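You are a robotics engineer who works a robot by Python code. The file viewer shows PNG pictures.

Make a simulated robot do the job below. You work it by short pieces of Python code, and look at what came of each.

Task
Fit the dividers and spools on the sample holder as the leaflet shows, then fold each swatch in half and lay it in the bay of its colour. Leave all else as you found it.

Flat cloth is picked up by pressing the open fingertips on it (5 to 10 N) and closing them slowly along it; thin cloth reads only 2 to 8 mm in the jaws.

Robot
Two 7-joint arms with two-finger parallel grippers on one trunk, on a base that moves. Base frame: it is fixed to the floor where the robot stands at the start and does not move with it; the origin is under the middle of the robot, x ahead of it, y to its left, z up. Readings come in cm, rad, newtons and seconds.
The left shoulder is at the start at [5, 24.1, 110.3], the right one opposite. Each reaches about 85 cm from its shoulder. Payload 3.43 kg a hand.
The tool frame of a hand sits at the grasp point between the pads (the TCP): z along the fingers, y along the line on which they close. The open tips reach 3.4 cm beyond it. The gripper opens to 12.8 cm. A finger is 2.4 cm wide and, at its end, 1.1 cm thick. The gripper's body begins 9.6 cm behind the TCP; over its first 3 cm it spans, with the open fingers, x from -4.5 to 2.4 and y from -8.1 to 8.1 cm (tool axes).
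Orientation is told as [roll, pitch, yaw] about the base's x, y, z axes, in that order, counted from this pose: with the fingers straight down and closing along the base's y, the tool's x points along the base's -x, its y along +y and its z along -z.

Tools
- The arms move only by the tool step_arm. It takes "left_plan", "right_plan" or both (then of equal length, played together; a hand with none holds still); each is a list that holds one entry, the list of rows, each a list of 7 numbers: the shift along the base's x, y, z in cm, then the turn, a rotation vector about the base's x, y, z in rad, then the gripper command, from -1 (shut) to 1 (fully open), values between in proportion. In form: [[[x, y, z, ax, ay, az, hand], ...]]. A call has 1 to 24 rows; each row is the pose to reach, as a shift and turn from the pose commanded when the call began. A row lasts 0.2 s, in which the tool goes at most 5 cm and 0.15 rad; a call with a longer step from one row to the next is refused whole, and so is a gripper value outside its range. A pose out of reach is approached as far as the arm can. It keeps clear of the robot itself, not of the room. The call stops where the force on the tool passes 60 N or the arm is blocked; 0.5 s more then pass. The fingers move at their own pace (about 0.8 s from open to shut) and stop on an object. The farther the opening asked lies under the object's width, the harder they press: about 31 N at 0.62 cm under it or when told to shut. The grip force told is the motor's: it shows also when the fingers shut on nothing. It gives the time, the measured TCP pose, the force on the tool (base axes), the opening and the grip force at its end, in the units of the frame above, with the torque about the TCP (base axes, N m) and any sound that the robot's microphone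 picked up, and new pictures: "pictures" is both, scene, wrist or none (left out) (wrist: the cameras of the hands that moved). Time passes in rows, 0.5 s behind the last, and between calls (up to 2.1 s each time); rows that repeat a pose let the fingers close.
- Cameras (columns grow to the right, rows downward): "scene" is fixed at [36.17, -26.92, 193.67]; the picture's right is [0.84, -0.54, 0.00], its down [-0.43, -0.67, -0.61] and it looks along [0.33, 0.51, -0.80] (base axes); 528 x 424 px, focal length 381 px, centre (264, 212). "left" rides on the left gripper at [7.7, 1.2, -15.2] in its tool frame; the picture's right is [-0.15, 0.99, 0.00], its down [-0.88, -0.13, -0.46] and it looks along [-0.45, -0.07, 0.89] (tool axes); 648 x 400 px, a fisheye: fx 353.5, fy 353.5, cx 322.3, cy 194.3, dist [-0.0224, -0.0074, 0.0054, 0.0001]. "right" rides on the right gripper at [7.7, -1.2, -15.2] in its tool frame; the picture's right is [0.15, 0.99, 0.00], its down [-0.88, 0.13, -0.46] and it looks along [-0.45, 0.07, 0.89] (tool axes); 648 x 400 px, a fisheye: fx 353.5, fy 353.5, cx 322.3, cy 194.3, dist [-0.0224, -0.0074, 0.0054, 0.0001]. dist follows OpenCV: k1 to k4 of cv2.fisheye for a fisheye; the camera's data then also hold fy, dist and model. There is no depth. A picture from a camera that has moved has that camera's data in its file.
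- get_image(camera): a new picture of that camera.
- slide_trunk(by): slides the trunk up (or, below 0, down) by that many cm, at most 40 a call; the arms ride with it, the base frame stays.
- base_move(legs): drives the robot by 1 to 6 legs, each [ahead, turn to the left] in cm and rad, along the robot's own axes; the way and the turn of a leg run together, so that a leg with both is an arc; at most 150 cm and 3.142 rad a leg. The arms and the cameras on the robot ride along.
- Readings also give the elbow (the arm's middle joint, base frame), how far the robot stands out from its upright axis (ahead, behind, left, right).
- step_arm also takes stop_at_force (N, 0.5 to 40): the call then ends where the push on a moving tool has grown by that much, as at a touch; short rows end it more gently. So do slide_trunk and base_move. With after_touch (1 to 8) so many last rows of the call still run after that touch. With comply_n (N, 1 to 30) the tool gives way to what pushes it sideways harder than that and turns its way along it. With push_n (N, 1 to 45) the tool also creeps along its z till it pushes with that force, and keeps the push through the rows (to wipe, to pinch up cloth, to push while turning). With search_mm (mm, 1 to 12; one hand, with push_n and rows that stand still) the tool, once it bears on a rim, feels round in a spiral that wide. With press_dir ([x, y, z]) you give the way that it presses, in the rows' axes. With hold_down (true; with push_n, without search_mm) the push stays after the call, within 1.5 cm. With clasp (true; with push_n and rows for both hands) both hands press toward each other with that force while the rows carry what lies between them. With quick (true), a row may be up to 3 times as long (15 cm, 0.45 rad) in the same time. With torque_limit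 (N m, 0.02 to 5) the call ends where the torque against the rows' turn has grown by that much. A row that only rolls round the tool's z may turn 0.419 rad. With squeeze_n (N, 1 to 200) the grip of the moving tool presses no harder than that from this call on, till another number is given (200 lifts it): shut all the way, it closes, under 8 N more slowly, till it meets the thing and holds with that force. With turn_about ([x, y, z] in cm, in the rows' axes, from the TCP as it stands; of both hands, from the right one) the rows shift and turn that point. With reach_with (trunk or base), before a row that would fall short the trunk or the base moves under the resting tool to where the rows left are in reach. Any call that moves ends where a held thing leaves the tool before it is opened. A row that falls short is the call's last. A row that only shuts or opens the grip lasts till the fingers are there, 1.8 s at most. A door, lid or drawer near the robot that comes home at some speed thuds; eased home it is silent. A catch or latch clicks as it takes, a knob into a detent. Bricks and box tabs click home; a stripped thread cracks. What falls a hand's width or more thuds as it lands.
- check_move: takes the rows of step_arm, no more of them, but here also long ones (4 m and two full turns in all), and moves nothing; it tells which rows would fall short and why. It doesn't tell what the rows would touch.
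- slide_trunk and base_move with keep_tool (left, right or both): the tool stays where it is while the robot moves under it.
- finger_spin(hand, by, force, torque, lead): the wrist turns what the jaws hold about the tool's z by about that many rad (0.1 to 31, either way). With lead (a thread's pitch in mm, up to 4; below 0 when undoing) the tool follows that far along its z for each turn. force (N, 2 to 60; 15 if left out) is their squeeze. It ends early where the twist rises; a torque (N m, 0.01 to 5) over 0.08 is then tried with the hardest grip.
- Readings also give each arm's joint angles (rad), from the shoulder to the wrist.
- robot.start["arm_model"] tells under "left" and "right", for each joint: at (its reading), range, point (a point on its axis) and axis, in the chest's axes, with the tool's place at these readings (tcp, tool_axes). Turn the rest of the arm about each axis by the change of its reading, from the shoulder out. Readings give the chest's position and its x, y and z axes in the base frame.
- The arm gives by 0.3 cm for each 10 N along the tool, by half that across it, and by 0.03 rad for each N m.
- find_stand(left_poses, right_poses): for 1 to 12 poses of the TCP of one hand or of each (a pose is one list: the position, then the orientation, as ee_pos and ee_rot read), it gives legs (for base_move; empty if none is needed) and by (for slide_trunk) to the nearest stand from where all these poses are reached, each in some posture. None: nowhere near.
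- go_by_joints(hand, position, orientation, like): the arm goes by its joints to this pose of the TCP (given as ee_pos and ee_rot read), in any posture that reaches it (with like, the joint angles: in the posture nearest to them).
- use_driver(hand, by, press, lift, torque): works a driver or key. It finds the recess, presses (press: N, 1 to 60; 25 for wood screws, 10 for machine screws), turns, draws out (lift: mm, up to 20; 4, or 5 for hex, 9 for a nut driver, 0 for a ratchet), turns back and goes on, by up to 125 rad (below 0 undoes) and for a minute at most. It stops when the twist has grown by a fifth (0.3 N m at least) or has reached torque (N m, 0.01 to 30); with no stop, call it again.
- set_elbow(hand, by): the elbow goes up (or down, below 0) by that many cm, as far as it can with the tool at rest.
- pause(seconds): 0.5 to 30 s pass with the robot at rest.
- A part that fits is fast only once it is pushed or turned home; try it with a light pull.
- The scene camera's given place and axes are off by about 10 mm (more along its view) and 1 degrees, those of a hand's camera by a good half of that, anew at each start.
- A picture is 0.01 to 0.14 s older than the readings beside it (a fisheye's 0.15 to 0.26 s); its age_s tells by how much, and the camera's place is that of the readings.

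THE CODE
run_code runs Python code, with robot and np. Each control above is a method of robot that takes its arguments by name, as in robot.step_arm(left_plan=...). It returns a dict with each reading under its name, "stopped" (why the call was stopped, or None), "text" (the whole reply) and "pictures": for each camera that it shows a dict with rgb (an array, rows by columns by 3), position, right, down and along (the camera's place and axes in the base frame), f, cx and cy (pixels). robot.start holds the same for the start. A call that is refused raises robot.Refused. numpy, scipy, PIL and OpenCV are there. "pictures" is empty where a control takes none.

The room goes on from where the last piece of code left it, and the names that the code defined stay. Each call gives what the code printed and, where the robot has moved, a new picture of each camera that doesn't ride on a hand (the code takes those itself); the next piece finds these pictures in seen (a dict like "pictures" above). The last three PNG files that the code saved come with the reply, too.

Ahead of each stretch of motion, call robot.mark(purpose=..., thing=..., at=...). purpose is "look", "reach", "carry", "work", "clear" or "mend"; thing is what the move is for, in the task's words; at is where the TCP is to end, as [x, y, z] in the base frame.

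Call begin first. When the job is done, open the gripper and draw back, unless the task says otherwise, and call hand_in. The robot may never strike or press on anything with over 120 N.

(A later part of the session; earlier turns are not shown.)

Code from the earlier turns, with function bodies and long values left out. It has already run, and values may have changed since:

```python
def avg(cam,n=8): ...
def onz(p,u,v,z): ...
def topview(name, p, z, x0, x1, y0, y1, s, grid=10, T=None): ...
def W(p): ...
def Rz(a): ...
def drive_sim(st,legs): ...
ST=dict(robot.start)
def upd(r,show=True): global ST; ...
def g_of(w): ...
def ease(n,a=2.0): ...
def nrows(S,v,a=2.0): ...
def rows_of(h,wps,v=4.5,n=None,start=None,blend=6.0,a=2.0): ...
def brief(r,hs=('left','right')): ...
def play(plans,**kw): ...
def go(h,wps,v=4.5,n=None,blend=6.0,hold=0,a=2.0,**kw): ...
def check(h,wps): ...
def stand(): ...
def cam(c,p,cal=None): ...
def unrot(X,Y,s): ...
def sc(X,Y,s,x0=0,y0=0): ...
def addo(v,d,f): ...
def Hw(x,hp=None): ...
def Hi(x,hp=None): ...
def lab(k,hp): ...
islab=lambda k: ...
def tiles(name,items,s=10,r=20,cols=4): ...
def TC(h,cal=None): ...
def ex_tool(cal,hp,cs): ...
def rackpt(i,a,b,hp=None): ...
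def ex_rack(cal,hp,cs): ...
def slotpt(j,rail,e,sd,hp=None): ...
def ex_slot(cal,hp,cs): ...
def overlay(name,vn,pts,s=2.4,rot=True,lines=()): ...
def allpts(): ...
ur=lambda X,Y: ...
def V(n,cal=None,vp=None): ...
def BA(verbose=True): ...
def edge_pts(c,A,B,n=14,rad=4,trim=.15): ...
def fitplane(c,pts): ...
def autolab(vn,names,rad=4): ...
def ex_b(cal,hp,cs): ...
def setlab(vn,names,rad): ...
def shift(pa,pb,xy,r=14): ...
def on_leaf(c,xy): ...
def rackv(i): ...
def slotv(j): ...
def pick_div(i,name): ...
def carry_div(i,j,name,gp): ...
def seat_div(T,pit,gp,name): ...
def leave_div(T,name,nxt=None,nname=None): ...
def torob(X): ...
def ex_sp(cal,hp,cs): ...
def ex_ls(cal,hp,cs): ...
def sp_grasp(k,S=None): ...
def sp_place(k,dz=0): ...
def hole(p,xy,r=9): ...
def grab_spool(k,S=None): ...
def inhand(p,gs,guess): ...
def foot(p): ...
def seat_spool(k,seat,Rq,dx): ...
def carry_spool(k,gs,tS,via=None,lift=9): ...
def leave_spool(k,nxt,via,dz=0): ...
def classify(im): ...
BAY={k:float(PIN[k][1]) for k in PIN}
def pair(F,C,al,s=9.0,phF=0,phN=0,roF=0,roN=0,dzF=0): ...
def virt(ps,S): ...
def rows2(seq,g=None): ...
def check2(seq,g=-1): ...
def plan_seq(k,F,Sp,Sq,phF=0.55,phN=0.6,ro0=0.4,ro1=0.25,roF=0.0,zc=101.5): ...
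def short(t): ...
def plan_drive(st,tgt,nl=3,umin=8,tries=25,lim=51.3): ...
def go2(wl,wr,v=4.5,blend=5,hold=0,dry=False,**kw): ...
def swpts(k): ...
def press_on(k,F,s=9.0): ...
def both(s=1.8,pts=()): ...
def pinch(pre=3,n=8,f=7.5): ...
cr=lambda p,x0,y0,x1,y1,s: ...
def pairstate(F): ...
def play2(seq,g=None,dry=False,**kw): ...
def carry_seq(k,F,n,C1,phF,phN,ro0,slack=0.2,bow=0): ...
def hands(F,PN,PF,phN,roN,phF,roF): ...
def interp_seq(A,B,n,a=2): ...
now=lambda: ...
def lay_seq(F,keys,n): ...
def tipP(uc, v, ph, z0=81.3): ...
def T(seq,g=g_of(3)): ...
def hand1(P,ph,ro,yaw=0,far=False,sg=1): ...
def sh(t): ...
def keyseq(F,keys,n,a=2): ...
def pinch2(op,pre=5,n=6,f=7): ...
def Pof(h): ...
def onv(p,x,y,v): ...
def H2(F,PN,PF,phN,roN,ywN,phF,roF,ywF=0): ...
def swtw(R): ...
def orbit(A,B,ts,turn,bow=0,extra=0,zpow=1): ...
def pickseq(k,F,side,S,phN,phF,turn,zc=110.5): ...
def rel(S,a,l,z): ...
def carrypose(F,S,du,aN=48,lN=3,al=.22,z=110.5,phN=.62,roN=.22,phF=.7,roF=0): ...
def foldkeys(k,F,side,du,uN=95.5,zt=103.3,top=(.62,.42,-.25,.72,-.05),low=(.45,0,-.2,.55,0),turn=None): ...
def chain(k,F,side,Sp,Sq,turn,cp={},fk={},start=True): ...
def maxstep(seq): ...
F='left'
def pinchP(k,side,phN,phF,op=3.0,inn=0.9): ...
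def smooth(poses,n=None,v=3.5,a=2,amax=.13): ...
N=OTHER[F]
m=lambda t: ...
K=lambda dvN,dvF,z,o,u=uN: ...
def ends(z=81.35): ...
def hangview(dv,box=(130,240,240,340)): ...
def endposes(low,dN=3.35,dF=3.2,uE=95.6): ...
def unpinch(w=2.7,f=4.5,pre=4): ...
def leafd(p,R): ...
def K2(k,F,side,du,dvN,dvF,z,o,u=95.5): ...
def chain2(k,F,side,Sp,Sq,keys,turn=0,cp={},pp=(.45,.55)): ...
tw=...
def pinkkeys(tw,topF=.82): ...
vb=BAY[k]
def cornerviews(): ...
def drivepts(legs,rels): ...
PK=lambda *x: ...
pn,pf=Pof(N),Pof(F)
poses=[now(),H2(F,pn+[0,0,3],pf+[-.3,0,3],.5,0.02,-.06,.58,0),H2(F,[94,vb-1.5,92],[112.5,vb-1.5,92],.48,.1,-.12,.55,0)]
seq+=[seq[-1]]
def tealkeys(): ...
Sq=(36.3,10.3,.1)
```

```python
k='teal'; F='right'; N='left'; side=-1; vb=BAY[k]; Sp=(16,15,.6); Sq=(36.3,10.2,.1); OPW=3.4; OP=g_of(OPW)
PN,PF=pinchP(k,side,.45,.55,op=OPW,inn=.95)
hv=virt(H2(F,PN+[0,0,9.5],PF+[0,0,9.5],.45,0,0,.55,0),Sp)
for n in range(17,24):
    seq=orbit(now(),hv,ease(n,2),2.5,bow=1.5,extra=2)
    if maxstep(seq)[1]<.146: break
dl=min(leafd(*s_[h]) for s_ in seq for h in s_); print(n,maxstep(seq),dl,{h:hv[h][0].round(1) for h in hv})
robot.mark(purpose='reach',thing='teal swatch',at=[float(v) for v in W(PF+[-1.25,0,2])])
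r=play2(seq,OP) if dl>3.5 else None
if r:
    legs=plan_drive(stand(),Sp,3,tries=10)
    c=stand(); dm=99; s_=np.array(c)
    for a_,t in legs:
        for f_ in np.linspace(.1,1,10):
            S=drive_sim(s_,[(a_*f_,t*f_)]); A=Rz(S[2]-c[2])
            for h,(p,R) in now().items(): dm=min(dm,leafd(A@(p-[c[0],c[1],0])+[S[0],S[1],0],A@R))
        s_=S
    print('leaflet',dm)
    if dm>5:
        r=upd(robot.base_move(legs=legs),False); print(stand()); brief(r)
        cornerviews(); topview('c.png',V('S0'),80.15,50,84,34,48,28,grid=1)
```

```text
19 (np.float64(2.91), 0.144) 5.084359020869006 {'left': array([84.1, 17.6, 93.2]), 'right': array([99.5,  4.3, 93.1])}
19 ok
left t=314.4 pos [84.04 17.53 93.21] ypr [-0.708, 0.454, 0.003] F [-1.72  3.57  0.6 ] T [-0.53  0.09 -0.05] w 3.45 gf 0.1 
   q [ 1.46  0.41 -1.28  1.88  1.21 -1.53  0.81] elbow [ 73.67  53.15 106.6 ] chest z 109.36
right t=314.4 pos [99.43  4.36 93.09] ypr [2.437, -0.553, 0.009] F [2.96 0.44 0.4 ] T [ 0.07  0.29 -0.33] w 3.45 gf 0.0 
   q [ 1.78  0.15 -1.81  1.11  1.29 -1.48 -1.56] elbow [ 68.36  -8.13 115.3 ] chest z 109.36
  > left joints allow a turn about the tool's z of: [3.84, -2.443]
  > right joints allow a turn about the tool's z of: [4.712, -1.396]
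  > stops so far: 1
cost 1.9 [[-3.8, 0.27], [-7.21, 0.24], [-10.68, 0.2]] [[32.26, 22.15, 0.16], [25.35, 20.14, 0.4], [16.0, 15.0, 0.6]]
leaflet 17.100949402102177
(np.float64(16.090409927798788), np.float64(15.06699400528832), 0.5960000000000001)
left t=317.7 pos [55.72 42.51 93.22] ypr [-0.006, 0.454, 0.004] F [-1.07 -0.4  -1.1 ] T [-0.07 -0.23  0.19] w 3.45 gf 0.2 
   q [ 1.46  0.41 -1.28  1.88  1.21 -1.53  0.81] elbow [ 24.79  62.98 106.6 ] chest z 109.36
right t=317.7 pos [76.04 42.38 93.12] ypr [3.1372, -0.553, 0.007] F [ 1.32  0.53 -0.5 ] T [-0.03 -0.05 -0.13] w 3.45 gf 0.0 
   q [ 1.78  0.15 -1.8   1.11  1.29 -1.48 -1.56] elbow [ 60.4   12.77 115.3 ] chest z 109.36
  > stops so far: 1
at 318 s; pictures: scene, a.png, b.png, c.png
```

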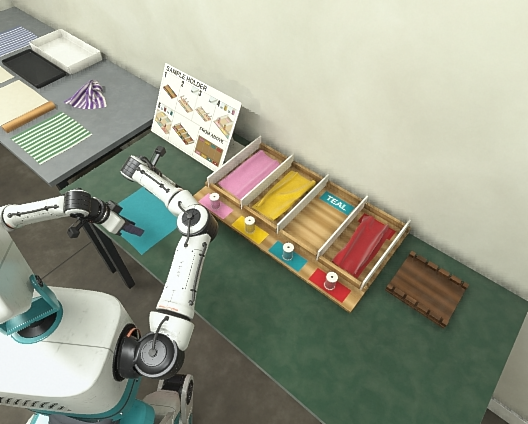

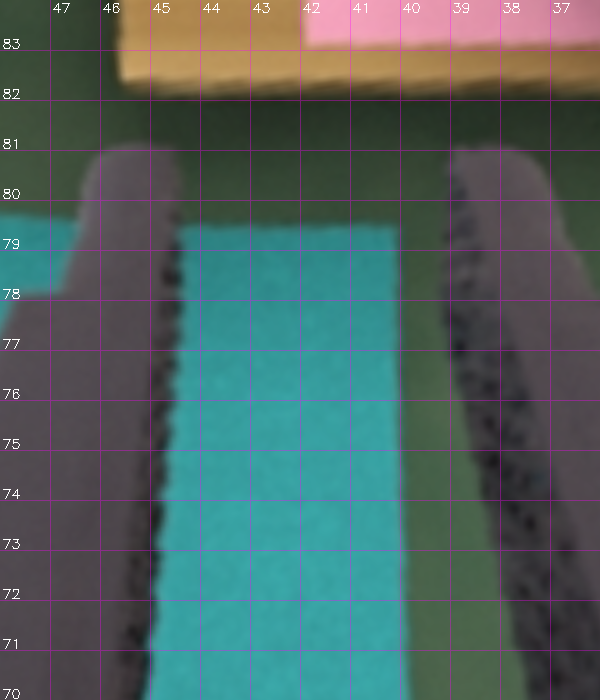

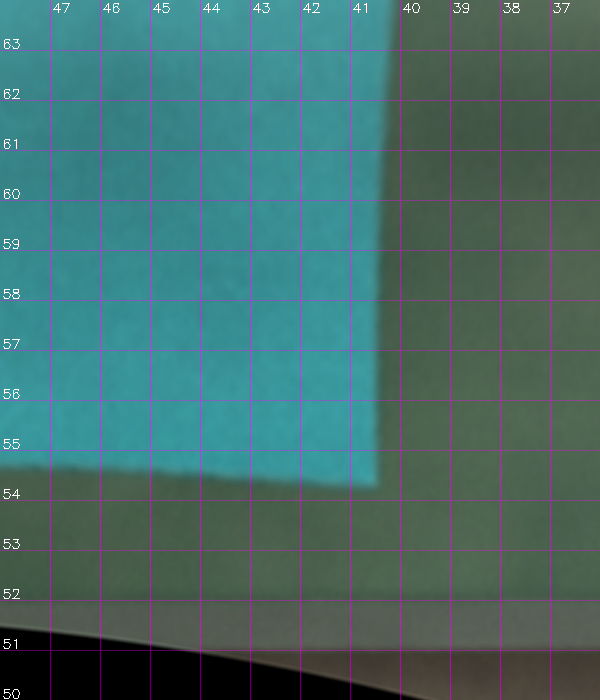

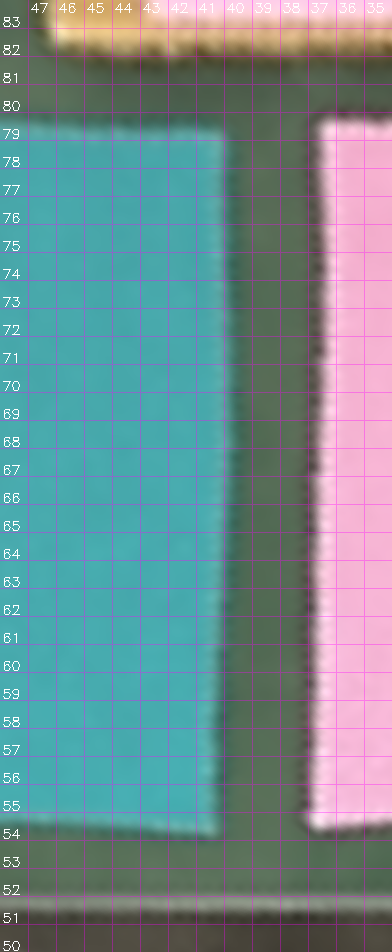

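```python
PN=tipP(55.65,43.13,.45,80.1); PF=tipP(76.35,42.7,.55,80.1)
B=H2(F,PN+[0,0,.2],PF+[0,0,.2],.45,0,0,.55,0)
r=play2(interp_seq(now(),B,5),OP,squeeze_n=200)
robot.mark(purpose='work',thing='pinch up two corners of the teal swatch',at=[float(v) for v in W(B[F][0]-[0,0,.2])])
gs=[OP]*6+[g_of(w) for w in (2.9,2.4,1.85,1.3,.65)]+[-1.0]*2
r=play({h:[[0,0,0,0,0,0,float(g)] for g in gs] for h in('left','right')},push_n=8,press_dir=[0,0,-1])
a,b=both()
```

```text
5 ok
left t=319.5 pos [55.2  43.09 83.9 ] ypr [-0.006, 0.454, 0.004] F [-1.71  1.58  0.7 ] T [-0.33 -0.15  0.  ] w 3.45 gf 0.0 
   q [ 1.28  0.46 -1.38  1.9   1.02 -1.39  0.81] elbow [ 22.76  63.19 101.5 ] chest z 109.36
right t=319.5 pos [75.52 42.7  83.85] ypr [-3.141, -0.546, 0.0] F [ 1.17  1.42 -0.5 ] T [-0.06 -0.08 -0.34] w 3.45 gf 0.1 
   q [ 1.62  0.13 -1.85  1.11  1.18 -1.37 -1.47] elbow [ 60.61  13.44 110.3 ] chest z 109.36
  > left joints allow a turn about the tool's z of: [4.014, -3.142]
  > right joints allow a turn about the tool's z of: [5.236, -1.571]
  > stops so far: 1
left t=324.3 pos [55.32 43.   83.71] ypr [-0.004, 0.454, -0.002] F [-1.43  1.8   8.1 ] T [-0.43 -0.27 -0.2 ] w 0.18 gf 31.4 
   q [ 1.27  0.45 -1.38  1.89  1.01 -1.38  0.8 ] elbow [ 22.82  63.07 101.3 ] chest z 109.37
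right t=324.3 pos [75.57 42.72 83.62] ypr [3.1392, -0.56, 0.003] F [ 0.81 -0.77  8.4 ] T [-0.1  -0.14 -0.26] w 0.18 gf 30.5 
   q [ 1.61  0.13 -1.85  1.1   1.16 -1.37 -1.47] elbow [ 60.48  13.69 110.  ] chest z 109.37
  > left_mean force: [-1.82, 0.6, 7.39]
  > right_mean force: [0.64, 0.4, 7.26]
  > left joints allow a turn about the tool's z of: [4.014, -3.142]
  > right joints allow a turn about the tool's z of: [5.236, -1.571]
  > stops so far: 1
at 324 s; pictures: scene, a.png, b.png
```

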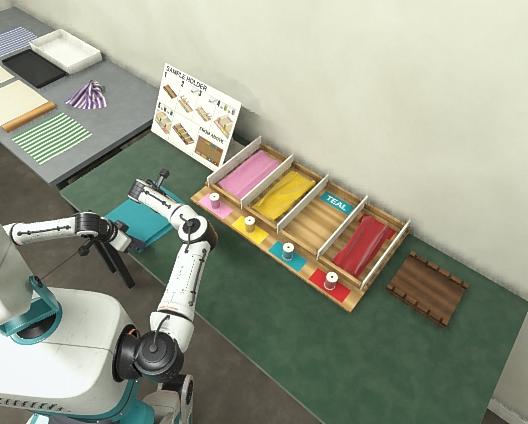

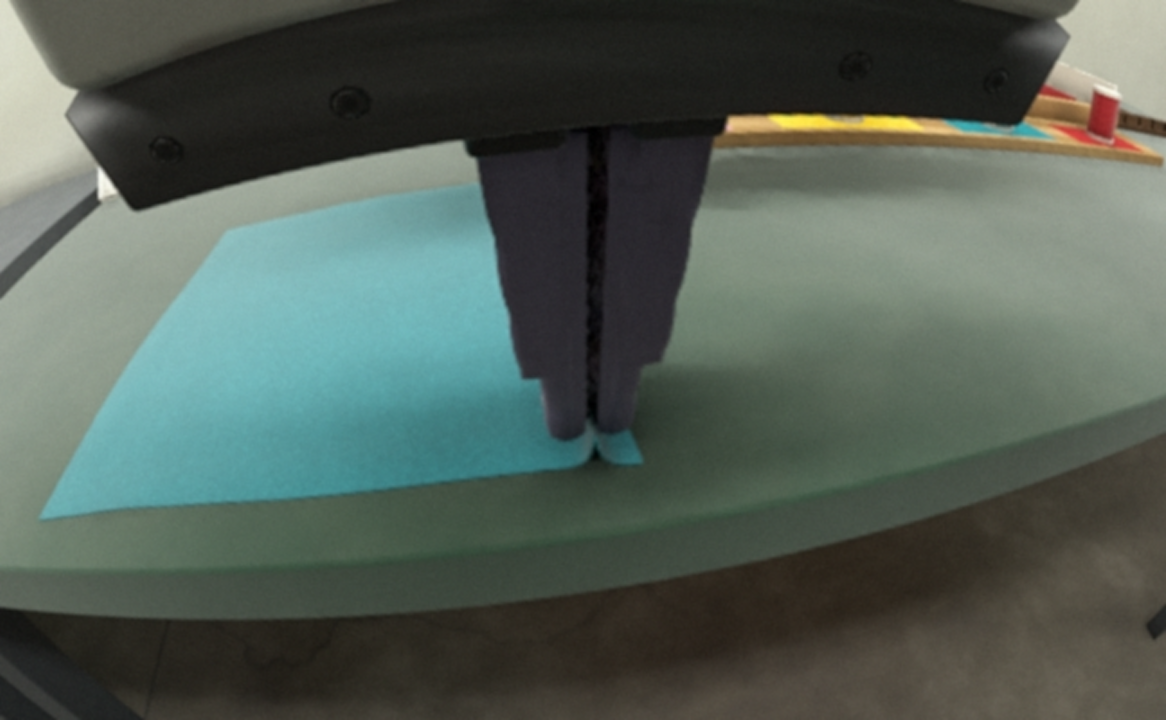

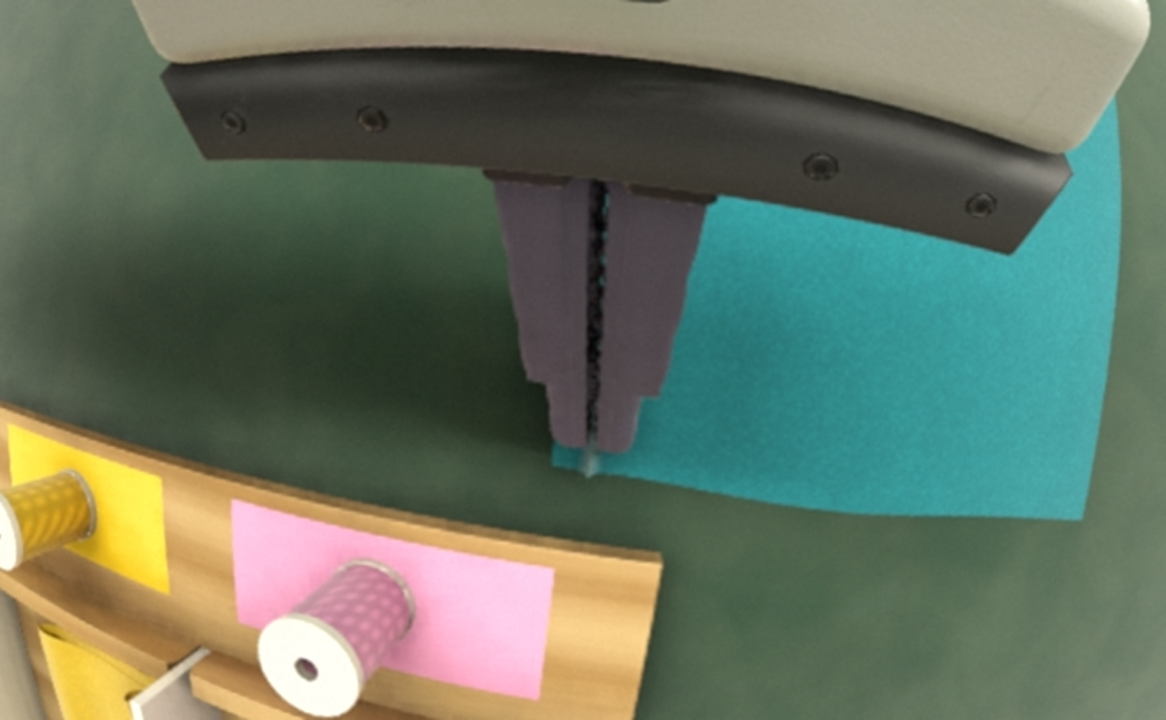

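```python
print('free corners',onz(cam('right',b),*unrot(1083,519,1.8),80.15),onz(cam('left',a),*unrot(40,519,1.8),80.15),'held',onz(cam('left',a),*unrot(643,463,1.8),80.15),onz(cam('right',b),*unrot(553,465,1.8),80.15))
pn,pf=Pof(N),Pof(F); du=np.linalg.norm((pf-pn)[:2])-0.1; print(pn,pf,du)
mid=H2(F,pn+[1,-side*4,17],pf+[1,-side*4,17],.52,.08,0,.6,0)
c=carrypose(F,stand(),du)
seq=smooth([now(),mid,c],v=3.5); print(maxstep(seq))
robot.mark(purpose='carry',thing='teal swatch',at=[float(v) for v in W(K2(k,F,side,du,*tealkeys()[1])[F][0])])
r=play2(seq,-1)
if r and min(ST['left_gripper_width'],ST['right_gripper_width'])>.1:
    legs=plan_drive(stand(),Sq,4,tries=15)
    r=upd(robot.base_move(legs=legs),False); print(stand()); brief(r)
    a,b=both()
```

```text
free corners [79.61 63.85 80.15] [54.36 64.04 80.15] held [54.28 41.67 80.15] [79.5  41.3  80.15]
[56.37 42.99 81.55] [76.85 42.71 81.59] 20.382413936363875
(np.float64(3.23), 0.112)
12 ok
left t=327.7 pos [ 55.86  39.39 111.93] ypr [0.528, 0.6, -0.267] F [-2.51  2.04 -0.4 ] T [-0.38 -0.45 -0.16] w 0.18 gf 30.6 
   q [ 1.76  0.28 -1.06  1.8   1.33 -1.72  1.31] elbow [ 27.15  60.15 116.1 ] chest z 109.33
right t=327.7 pos [ 74.87  46.32 111.75] ypr [-2.76, -0.689, 0.0] F [ 1.64  1.58 -2.4 ] T [-0.33 -0.22 -0.28] w 0.18 gf 30.7 
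   q [ 2.02  0.14 -1.63  1.05  1.33 -1.49 -2.03] elbow [ 58.08  11.71 122.6 ] chest z 109.33
  > left joints allow a turn about the tool's z of: [4.363, -1.745]
  > right joints allow a turn about the tool's z of: [5.585, -0.873]
  > stops so far: 1
cost 3.0 [[-8.55, -0.3], [4.3, -0.36], [13.51, -0.1], [10.29, 0.25]] [[8.36, 11.35, 0.3], [12.61, 11.87, -0.05], [26.04, 10.47, -0.15], [36.3, 10.2, 0.1]]
(np.float64(36.17369605532566), np.float64(10.109926493151034), 0.09700000000000003)
left t=333.6 pos [ 82.81  12.39 111.94] ypr [0.029, 0.602, -0.265] F [-1.69  2.31  0.4 ] T [-0.45 -0.1  -0.03] w 0.18 gf 31.1 
   q [ 1.76  0.28 -1.06  1.8   1.33 -1.72  1.31] elbow [ 67.59  44.36 116.1 ] chest z 109.33
right t=333.6 pos [102.81   9.27 111.73] ypr [3.0182, -0.693, -0.009] F [ 1.94  0.86 -1.3 ] T [-0.26  0.1  -0.25] w 0.18 gf 31.5 
   q [ 2.01  0.14 -1.62  1.06  1.33 -1.49 -2.02] elbow [ 71.6  -13.22 122.5 ] chest z 109.33
  > stops so far: 1
at 334 s; pictures: scene, a.png, b.png
```

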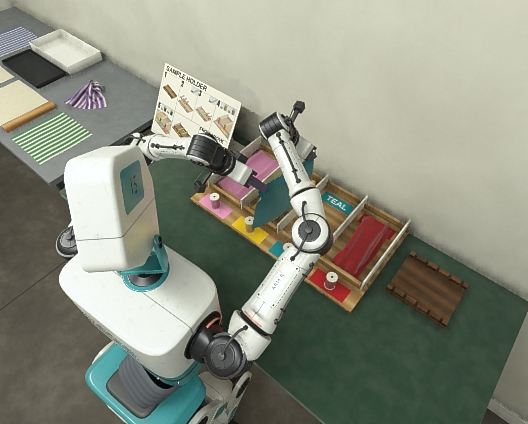

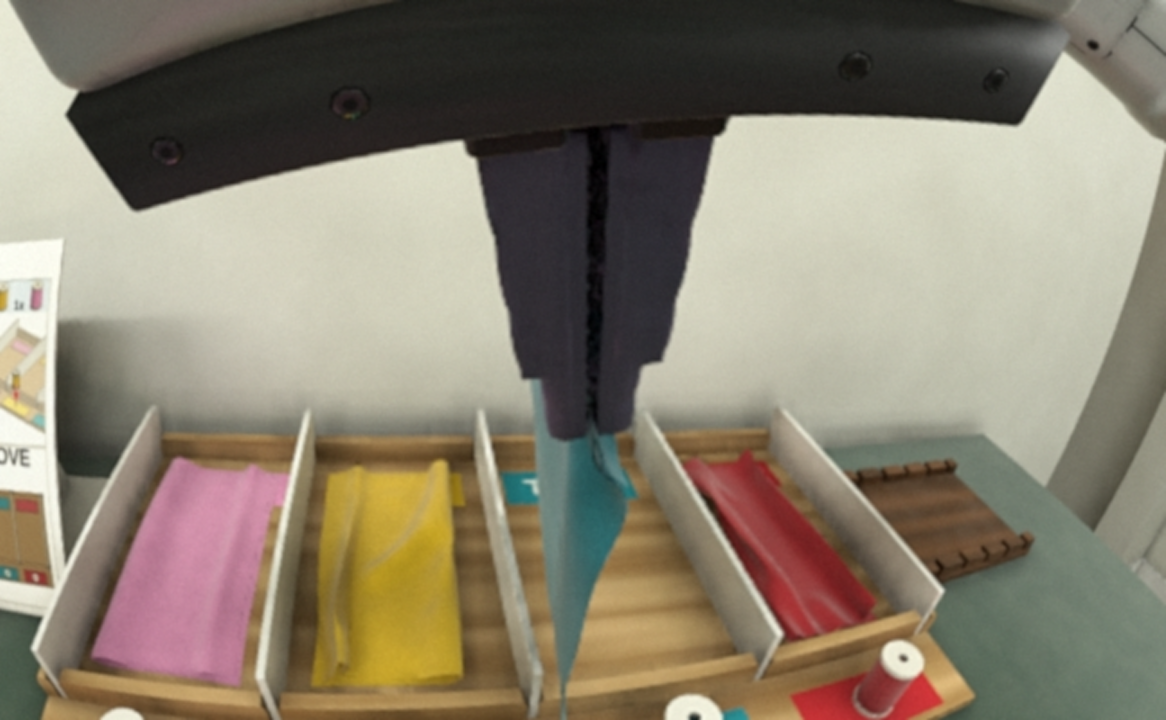

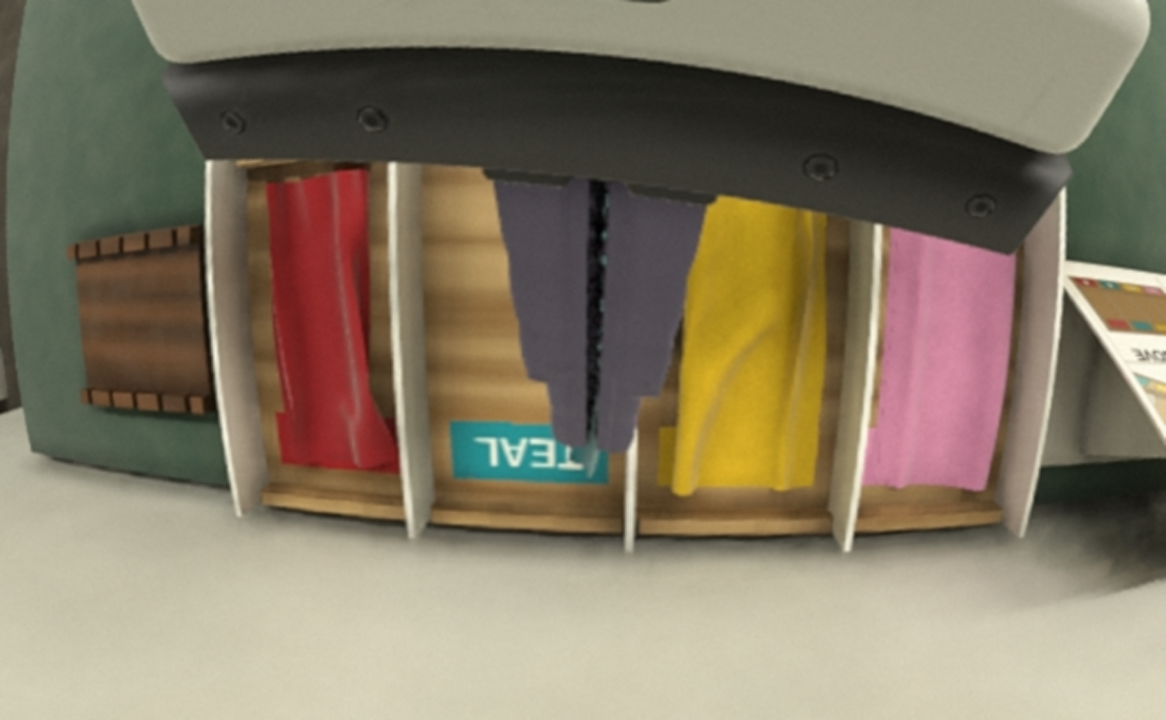

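```python
PK=lambda *x:K2(k,F,side,du,*x)
otop=(.62,.42,-.25,.72,-.05,0)
poses=[now(),PK(-2,0,110.2,(.62,.36,-.2,.74,-.03,0),90.5),PK(3.4,4.7,107.2,otop,94.3),PK(4.8,5.9,104.9,otop,95.3)]
seq=smooth(poses,v=2.5); print(maxstep(seq))
r=play2(seq+[seq[-1]],-1)
if r: hangview(6,(150,260,270,370))
```

```text
(np.float64(2.26), 0.035)
12 ok
left t=339.5 pos [ 94.14  -2.28 106.68] ypr [0.036, 0.558, -0.501] F [ 0.73  3.02 -0.6 ] T [-0.48 -0.13 -0.08] w 0.18 gf 31.1 
   q [ 1.64 -0.09 -1.13  1.17  1.19 -1.31  1.02] elbow [ 69.82  32.98 112.2 ] chest z 109.31
right t=339.5 pos [114.06  -4.53 106.7 ] ypr [3.0972, -0.723, -0.063] F [ 0.06  0.19 -1.2 ] T [-0.13 -0.05 -0.16] w 0.18 gf 31.5 
   q [ 1.85  0.35 -1.59  0.82  1.35 -1.17 -2.51] elbow [ 72.9  -19.49 117.3 ] chest z 109.31
  > left joints allow a turn about the tool's z of: [4.014, -2.094]
  > right joints allow a turn about the tool's z of: [5.585, -0.349]
  > stops so far: 1
at 340 s; pictures: scene, a.png, c.png
```

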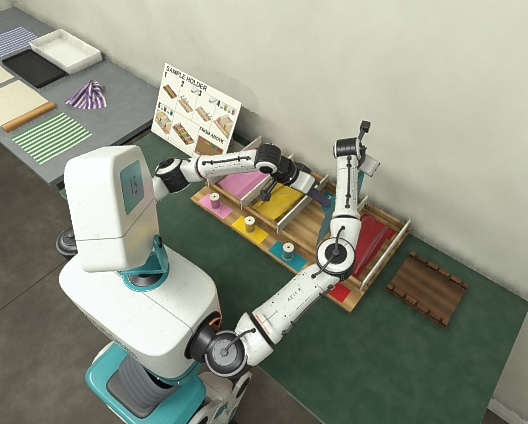

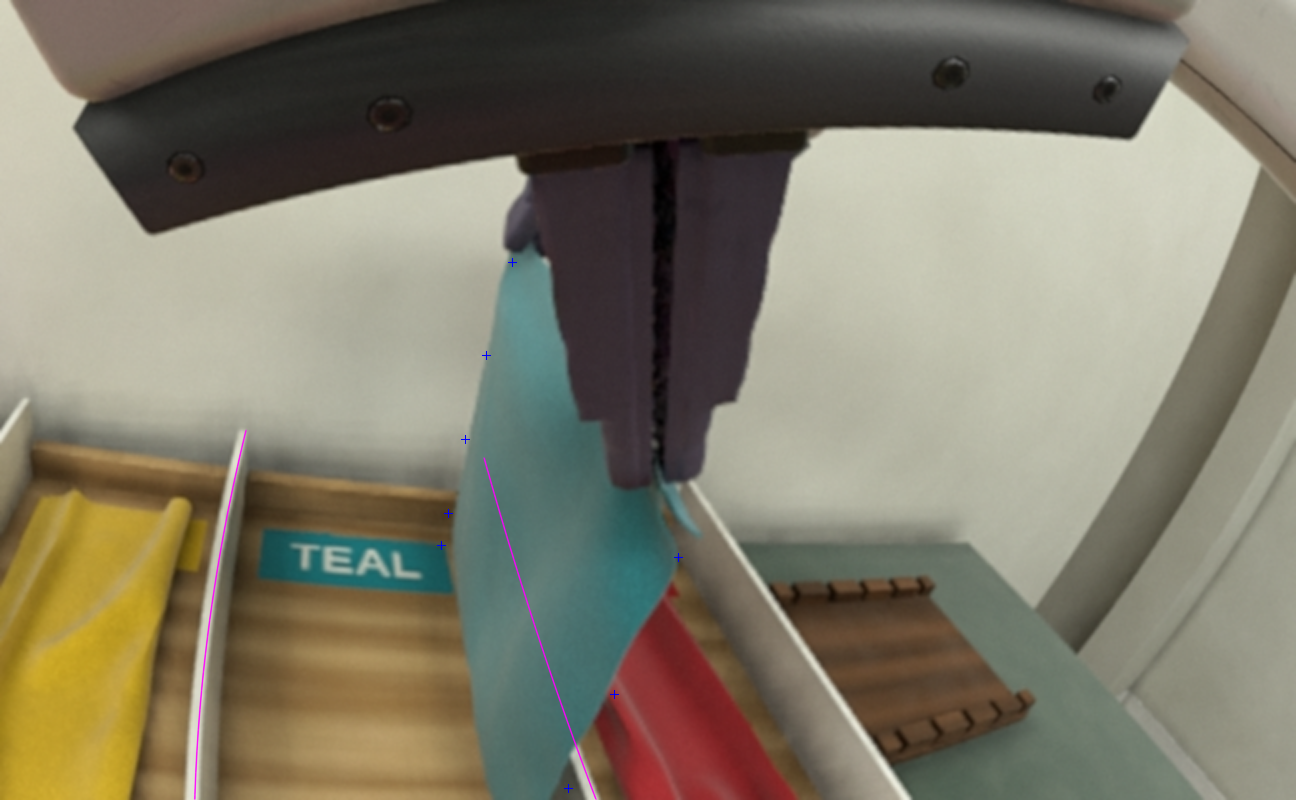

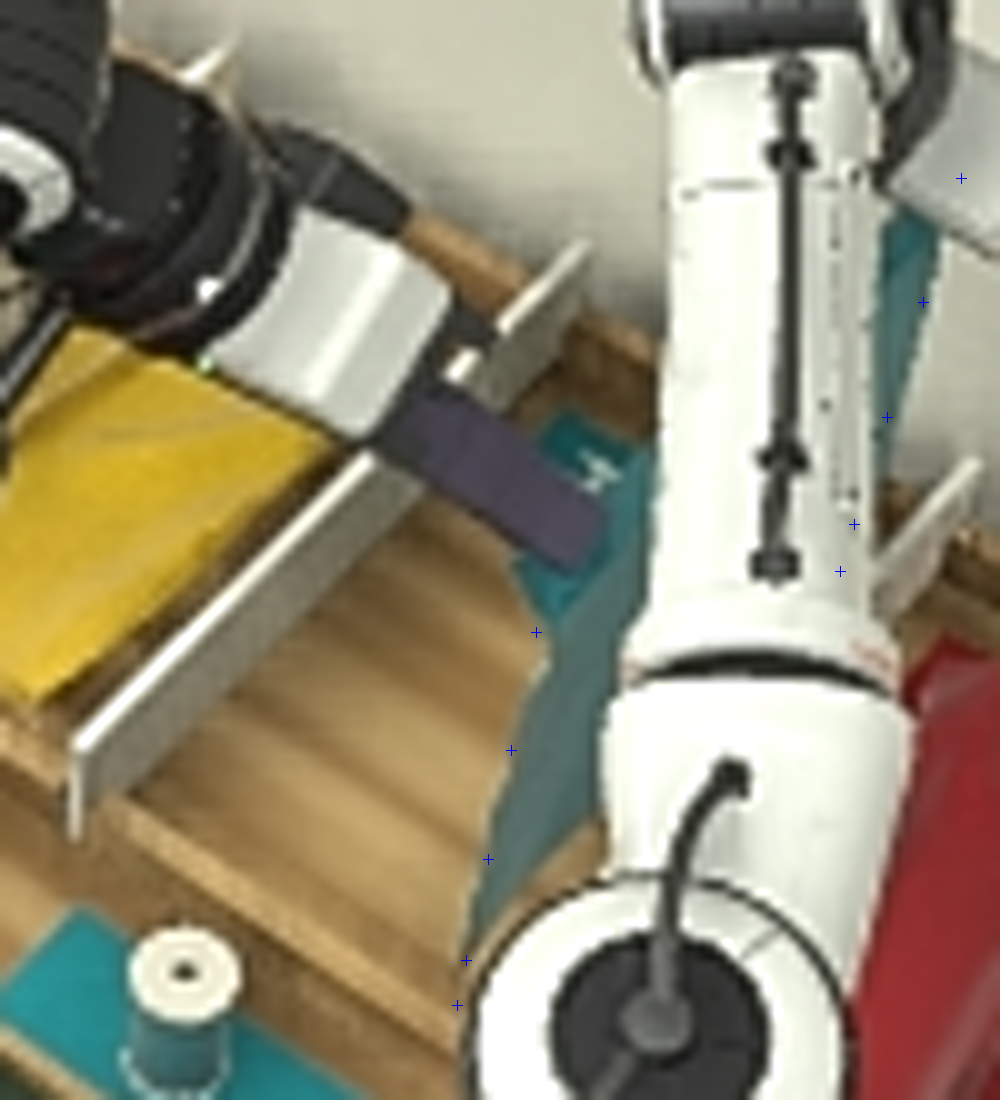

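```python
o0=np.array(otop); o1=np.array((.5,.13,-.2,.62,0,0))
rows=[(0.5,104.9),(0.8,104.5),(-0.3,103.7),(-2.3,103.0),(-4.0,102.2),(-5.3,101.2),(-6.4,100.0),(-7.5,98.6),(-8.6,97.1),(-9.7,95.6),(-10.6,94.1),(-11.2,93.0),(-11.4,92.6),(-11.4,92.6)]
seq=[PK(5.1+d+(104.9-z)*.06,5.9+d,z,o0+(o1-o0)*min(1,(104.9-z)/12.3),95.3) for d,z in rows]; print(maxstep(seq))
robot.mark(purpose='work',thing='fold the teal swatch in half in the teal bay',at=[float(v) for v in W(PK(*tealkeys()[-1])[F][0])])
r=play2(seq,-1)
if r: ends()
```

```text
(np.float64(2.12), 0.038)
14 ok
left t=342.7 pos [94.11  7.49 94.59] ypr [-0.133, 0.499, -0.15] F [ 1.34  3.98 -2.  ] T [-0.84 -0.17 -0.2 ] w 0.18 gf 30.9 
   q [ 1.51  0.09 -1.31  1.35  1.12 -1.41  0.96] elbow [ 69.77  38.23 108.1 ] chest z 109.32
right t=342.7 pos [114.22   6.92  94.55] ypr [-3.141, -0.621, -0.002] F [ 0.43  0.39 -1.  ] T [-0.02 -0.11 -0.31] w 0.18 gf 31.3 
   q [ 1.65 -0.06 -1.59  0.38  1.28 -1.11 -2.54] elbow [ 73.71  -6.76 111.7 ] chest z 109.32
  > left joints allow a turn about the tool's z of: [3.142, -1.571]
  > right joints allow a turn about the tool's z of: [5.585, -0.349]
  > stops so far: 1
at 343 s; pictures: scene, b.png, a.png, c.png
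```

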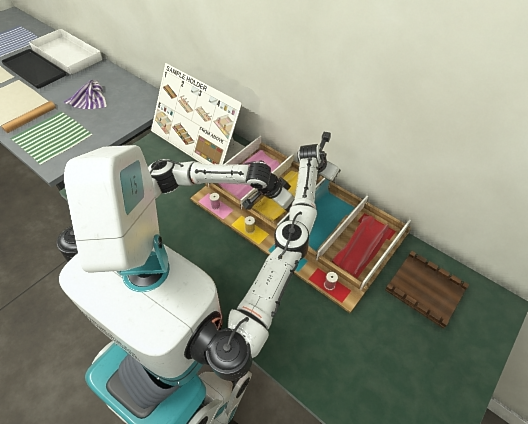

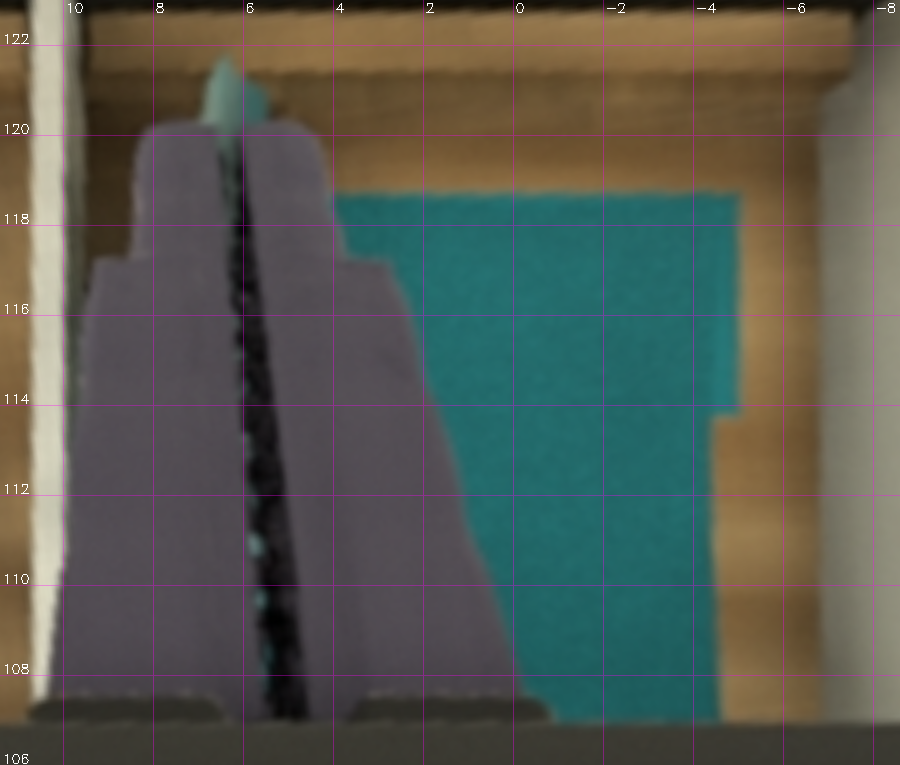

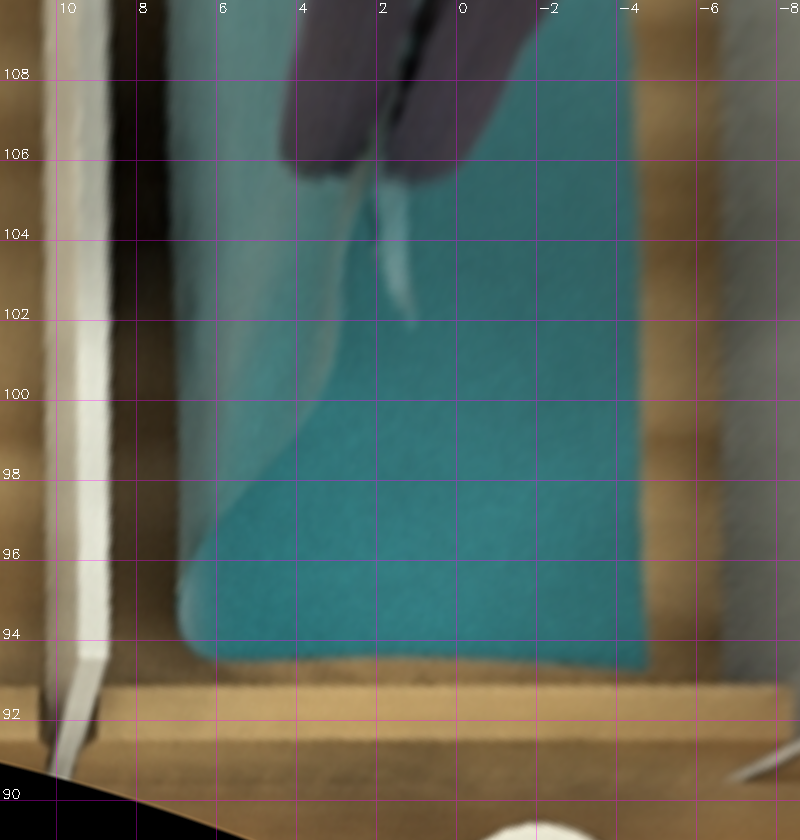

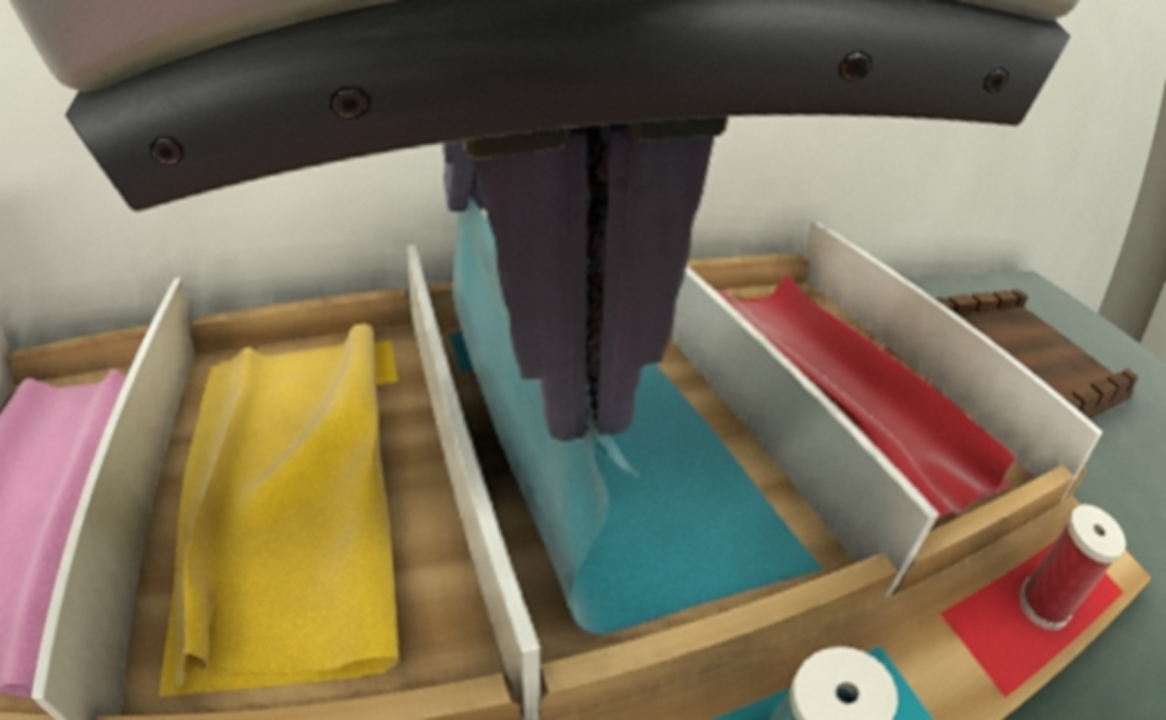

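```python
poses=[now(),PK(-2.2,-2.4,89.8,(.52,.1,-.18,.6,0,0),95.35),PK(1.9,1.6,86.8,(.55,.06,-.16,.57,0,0),95.4),PK(3.85,3.5,84.6,(.57,.03,-.14,.55,0,0),95.45),PK(3.45,3.1,83.15,(.58,0,-.12,.55,0,0),95.5)]
seq=smooth(poses,n=11); print(maxstep(seq))
r=play2(seq+[seq[-1]],-1)
if r: a,b=both()
```

```text
(np.float64(1.57), 0.028)
12 ok
left t=345.6 pos [94.29 -1.93 85.43] ypr [-0.118, 0.576, -0.005] F [-0.2   2.05  2.7 ] T [-0.56 -0.3  -0.13] w 0.18 gf 30.7 
   q [ 1.42 -0.28 -1.51  1.01  0.88 -1.31  1.14] elbow [ 68.65  26.85 105.3 ] chest z 109.59
right t=345.6 pos [114.66  -1.75  85.25] ypr [3.1372, -0.545, -0.003] F [ 1.91 -0.59 -1.4 ] T [ 0.13  0.08 -0.08] w 0.18 gf 30.9 
   q [ 1.51  0.13 -1.6   0.48  1.31 -1.01 -2.62] elbow [ 74.5  -12.66 107.6 ] chest z 109.59
  > left joints allow a turn about the tool's z of: [2.793, -1.222]
  > right joints allow a turn about the tool's z of: [5.585, -0.349]
  > stops so far: 1
at 346 s; pictures: scene, a.png, b.png
```

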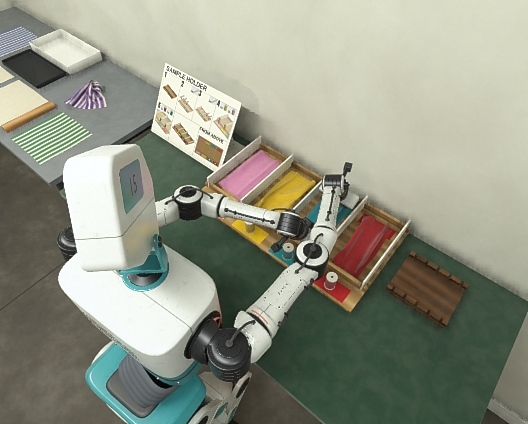

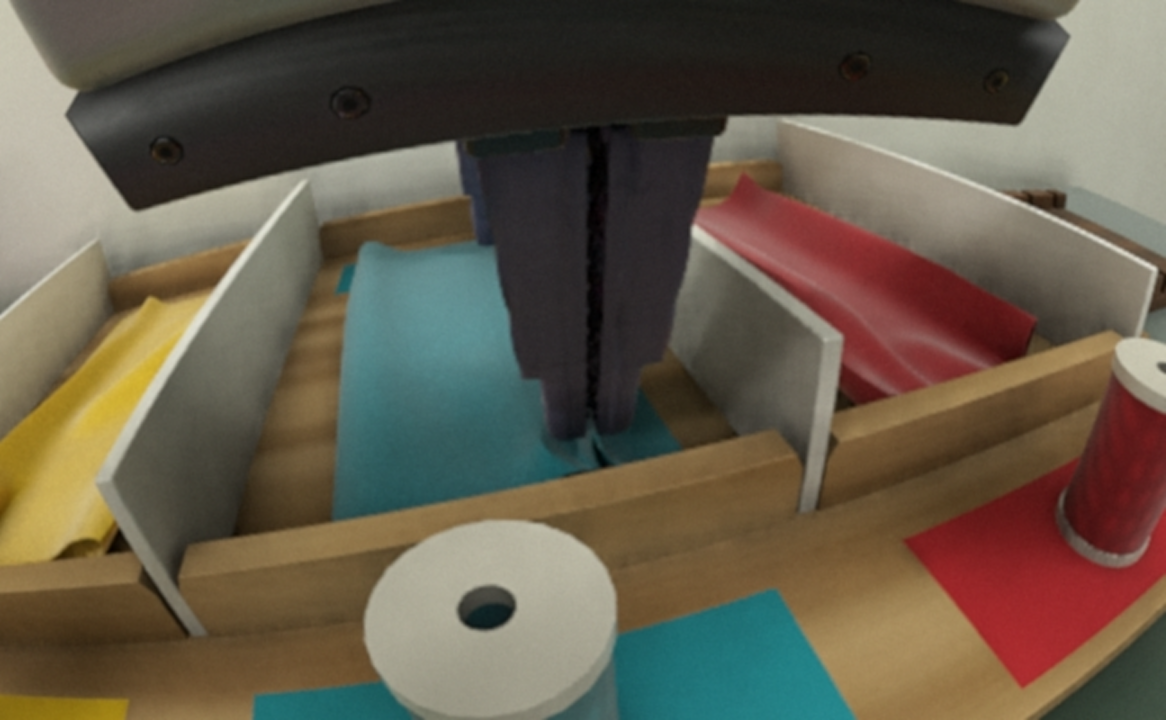

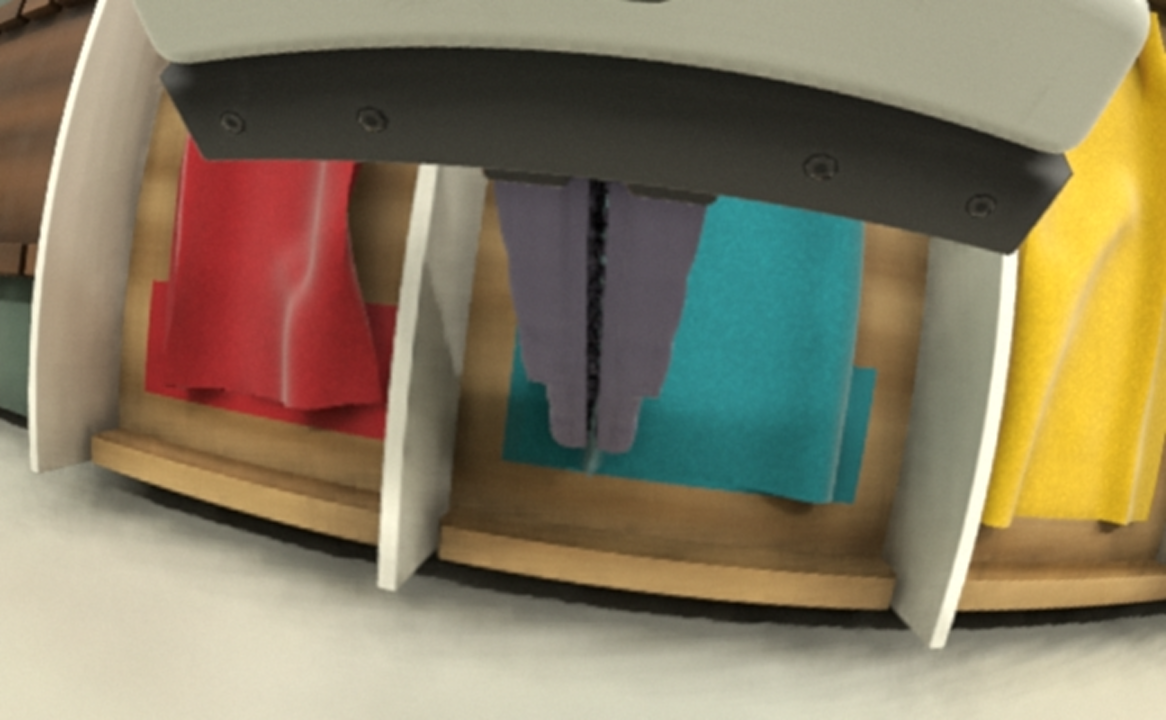

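```python
robot.mark(purpose='clear',thing='teal swatch',at=[float(v) for v in W(np.array([111.2,vb-2,94]))])
r=unpinch(2.8,5.5,6)
pn,pf=Pof(N),Pof(F)
poses=[now(),H2(F,pn+[0,0,3],pf+[-.3,0,3],.57,0.03,-.12,.55,0),H2(F,[94,vb+0,92],[112.5,vb-2.5,92],.5,.12,-.18,.55,0)]
seq=smooth(poses,n=6); seq+=[seq[-1]]
r=play2(seq,g_of(2.8))
ends(81.6)
f=avg(F,3); overlay('d.png',cam(F,f),[],s=1.8)
```

```text
left t=348.3 pos [94.18 -1.88 84.86] ypr [-0.121, 0.587, 0.002] F [-1.27  1.97  7.8 ] T [-0.19 -0.34  0.04] w 2.77 gf 0.0 
   q [ 1.41 -0.28 -1.52  1.02  0.86 -1.3   1.15] elbow [ 68.65  26.85 104.9 ] chest z 109.61
right t=348.3 pos [114.7   -1.54  84.87] ypr [3.1412, -0.55, -0.002] F [-0.1   0.03  6.6 ] T [ 0.02 -0.17 -0.04] w 2.73 gf 0.2 
   q [ 1.5   0.12 -1.59  0.45  1.31 -1.   -2.63] elbow [ 74.45 -12.12 107.3 ] chest z 109.61
  > left_mean force: [-0.59, 1.53, 2.32]
  > right_mean force: [1.18, 0.43, 3.92]
  > left joints allow a turn about the tool's z of: [2.793, -1.047]
  > right joints allow a turn about the tool's z of: [5.585, -0.349]
  > stops so far: 1
7 ok
left t=350.0 pos [92.96  1.9  93.5 ] ypr [-0.112, 0.487, -0.14] F [-0.52  2.05 -0.7 ] T [-0.43 -0.09 -0.07] w 2.77 gf 0.1 
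   q [ 1.49 -0.09 -1.31  1.23  1.05 -1.44  1.03] elbow [ 69.91  32.95 107.7 ] chest z 109.58
right t=350.0 pos [111.23  -1.24  93.66] ypr [3.1412, -0.545, 0.0] F [ 1.81 -0.25 -2.3 ] T [ 0.12 -0.08 -0.07] w 2.75 gf 0.0 
   q [ 1.65  0.31 -1.57  0.87  1.26 -1.21 -2.43] elbow [ 74.1  -17.99 111.8 ] chest z 109.58
  > left joints allow a turn about the tool's z of: [4.014, -2.094]
  > right joints allow a turn about the tool's z of: [5.585, -0.524]
  > stops so far: 1
at 350 s; pictures: scene, a.png, c.png, d.png
```

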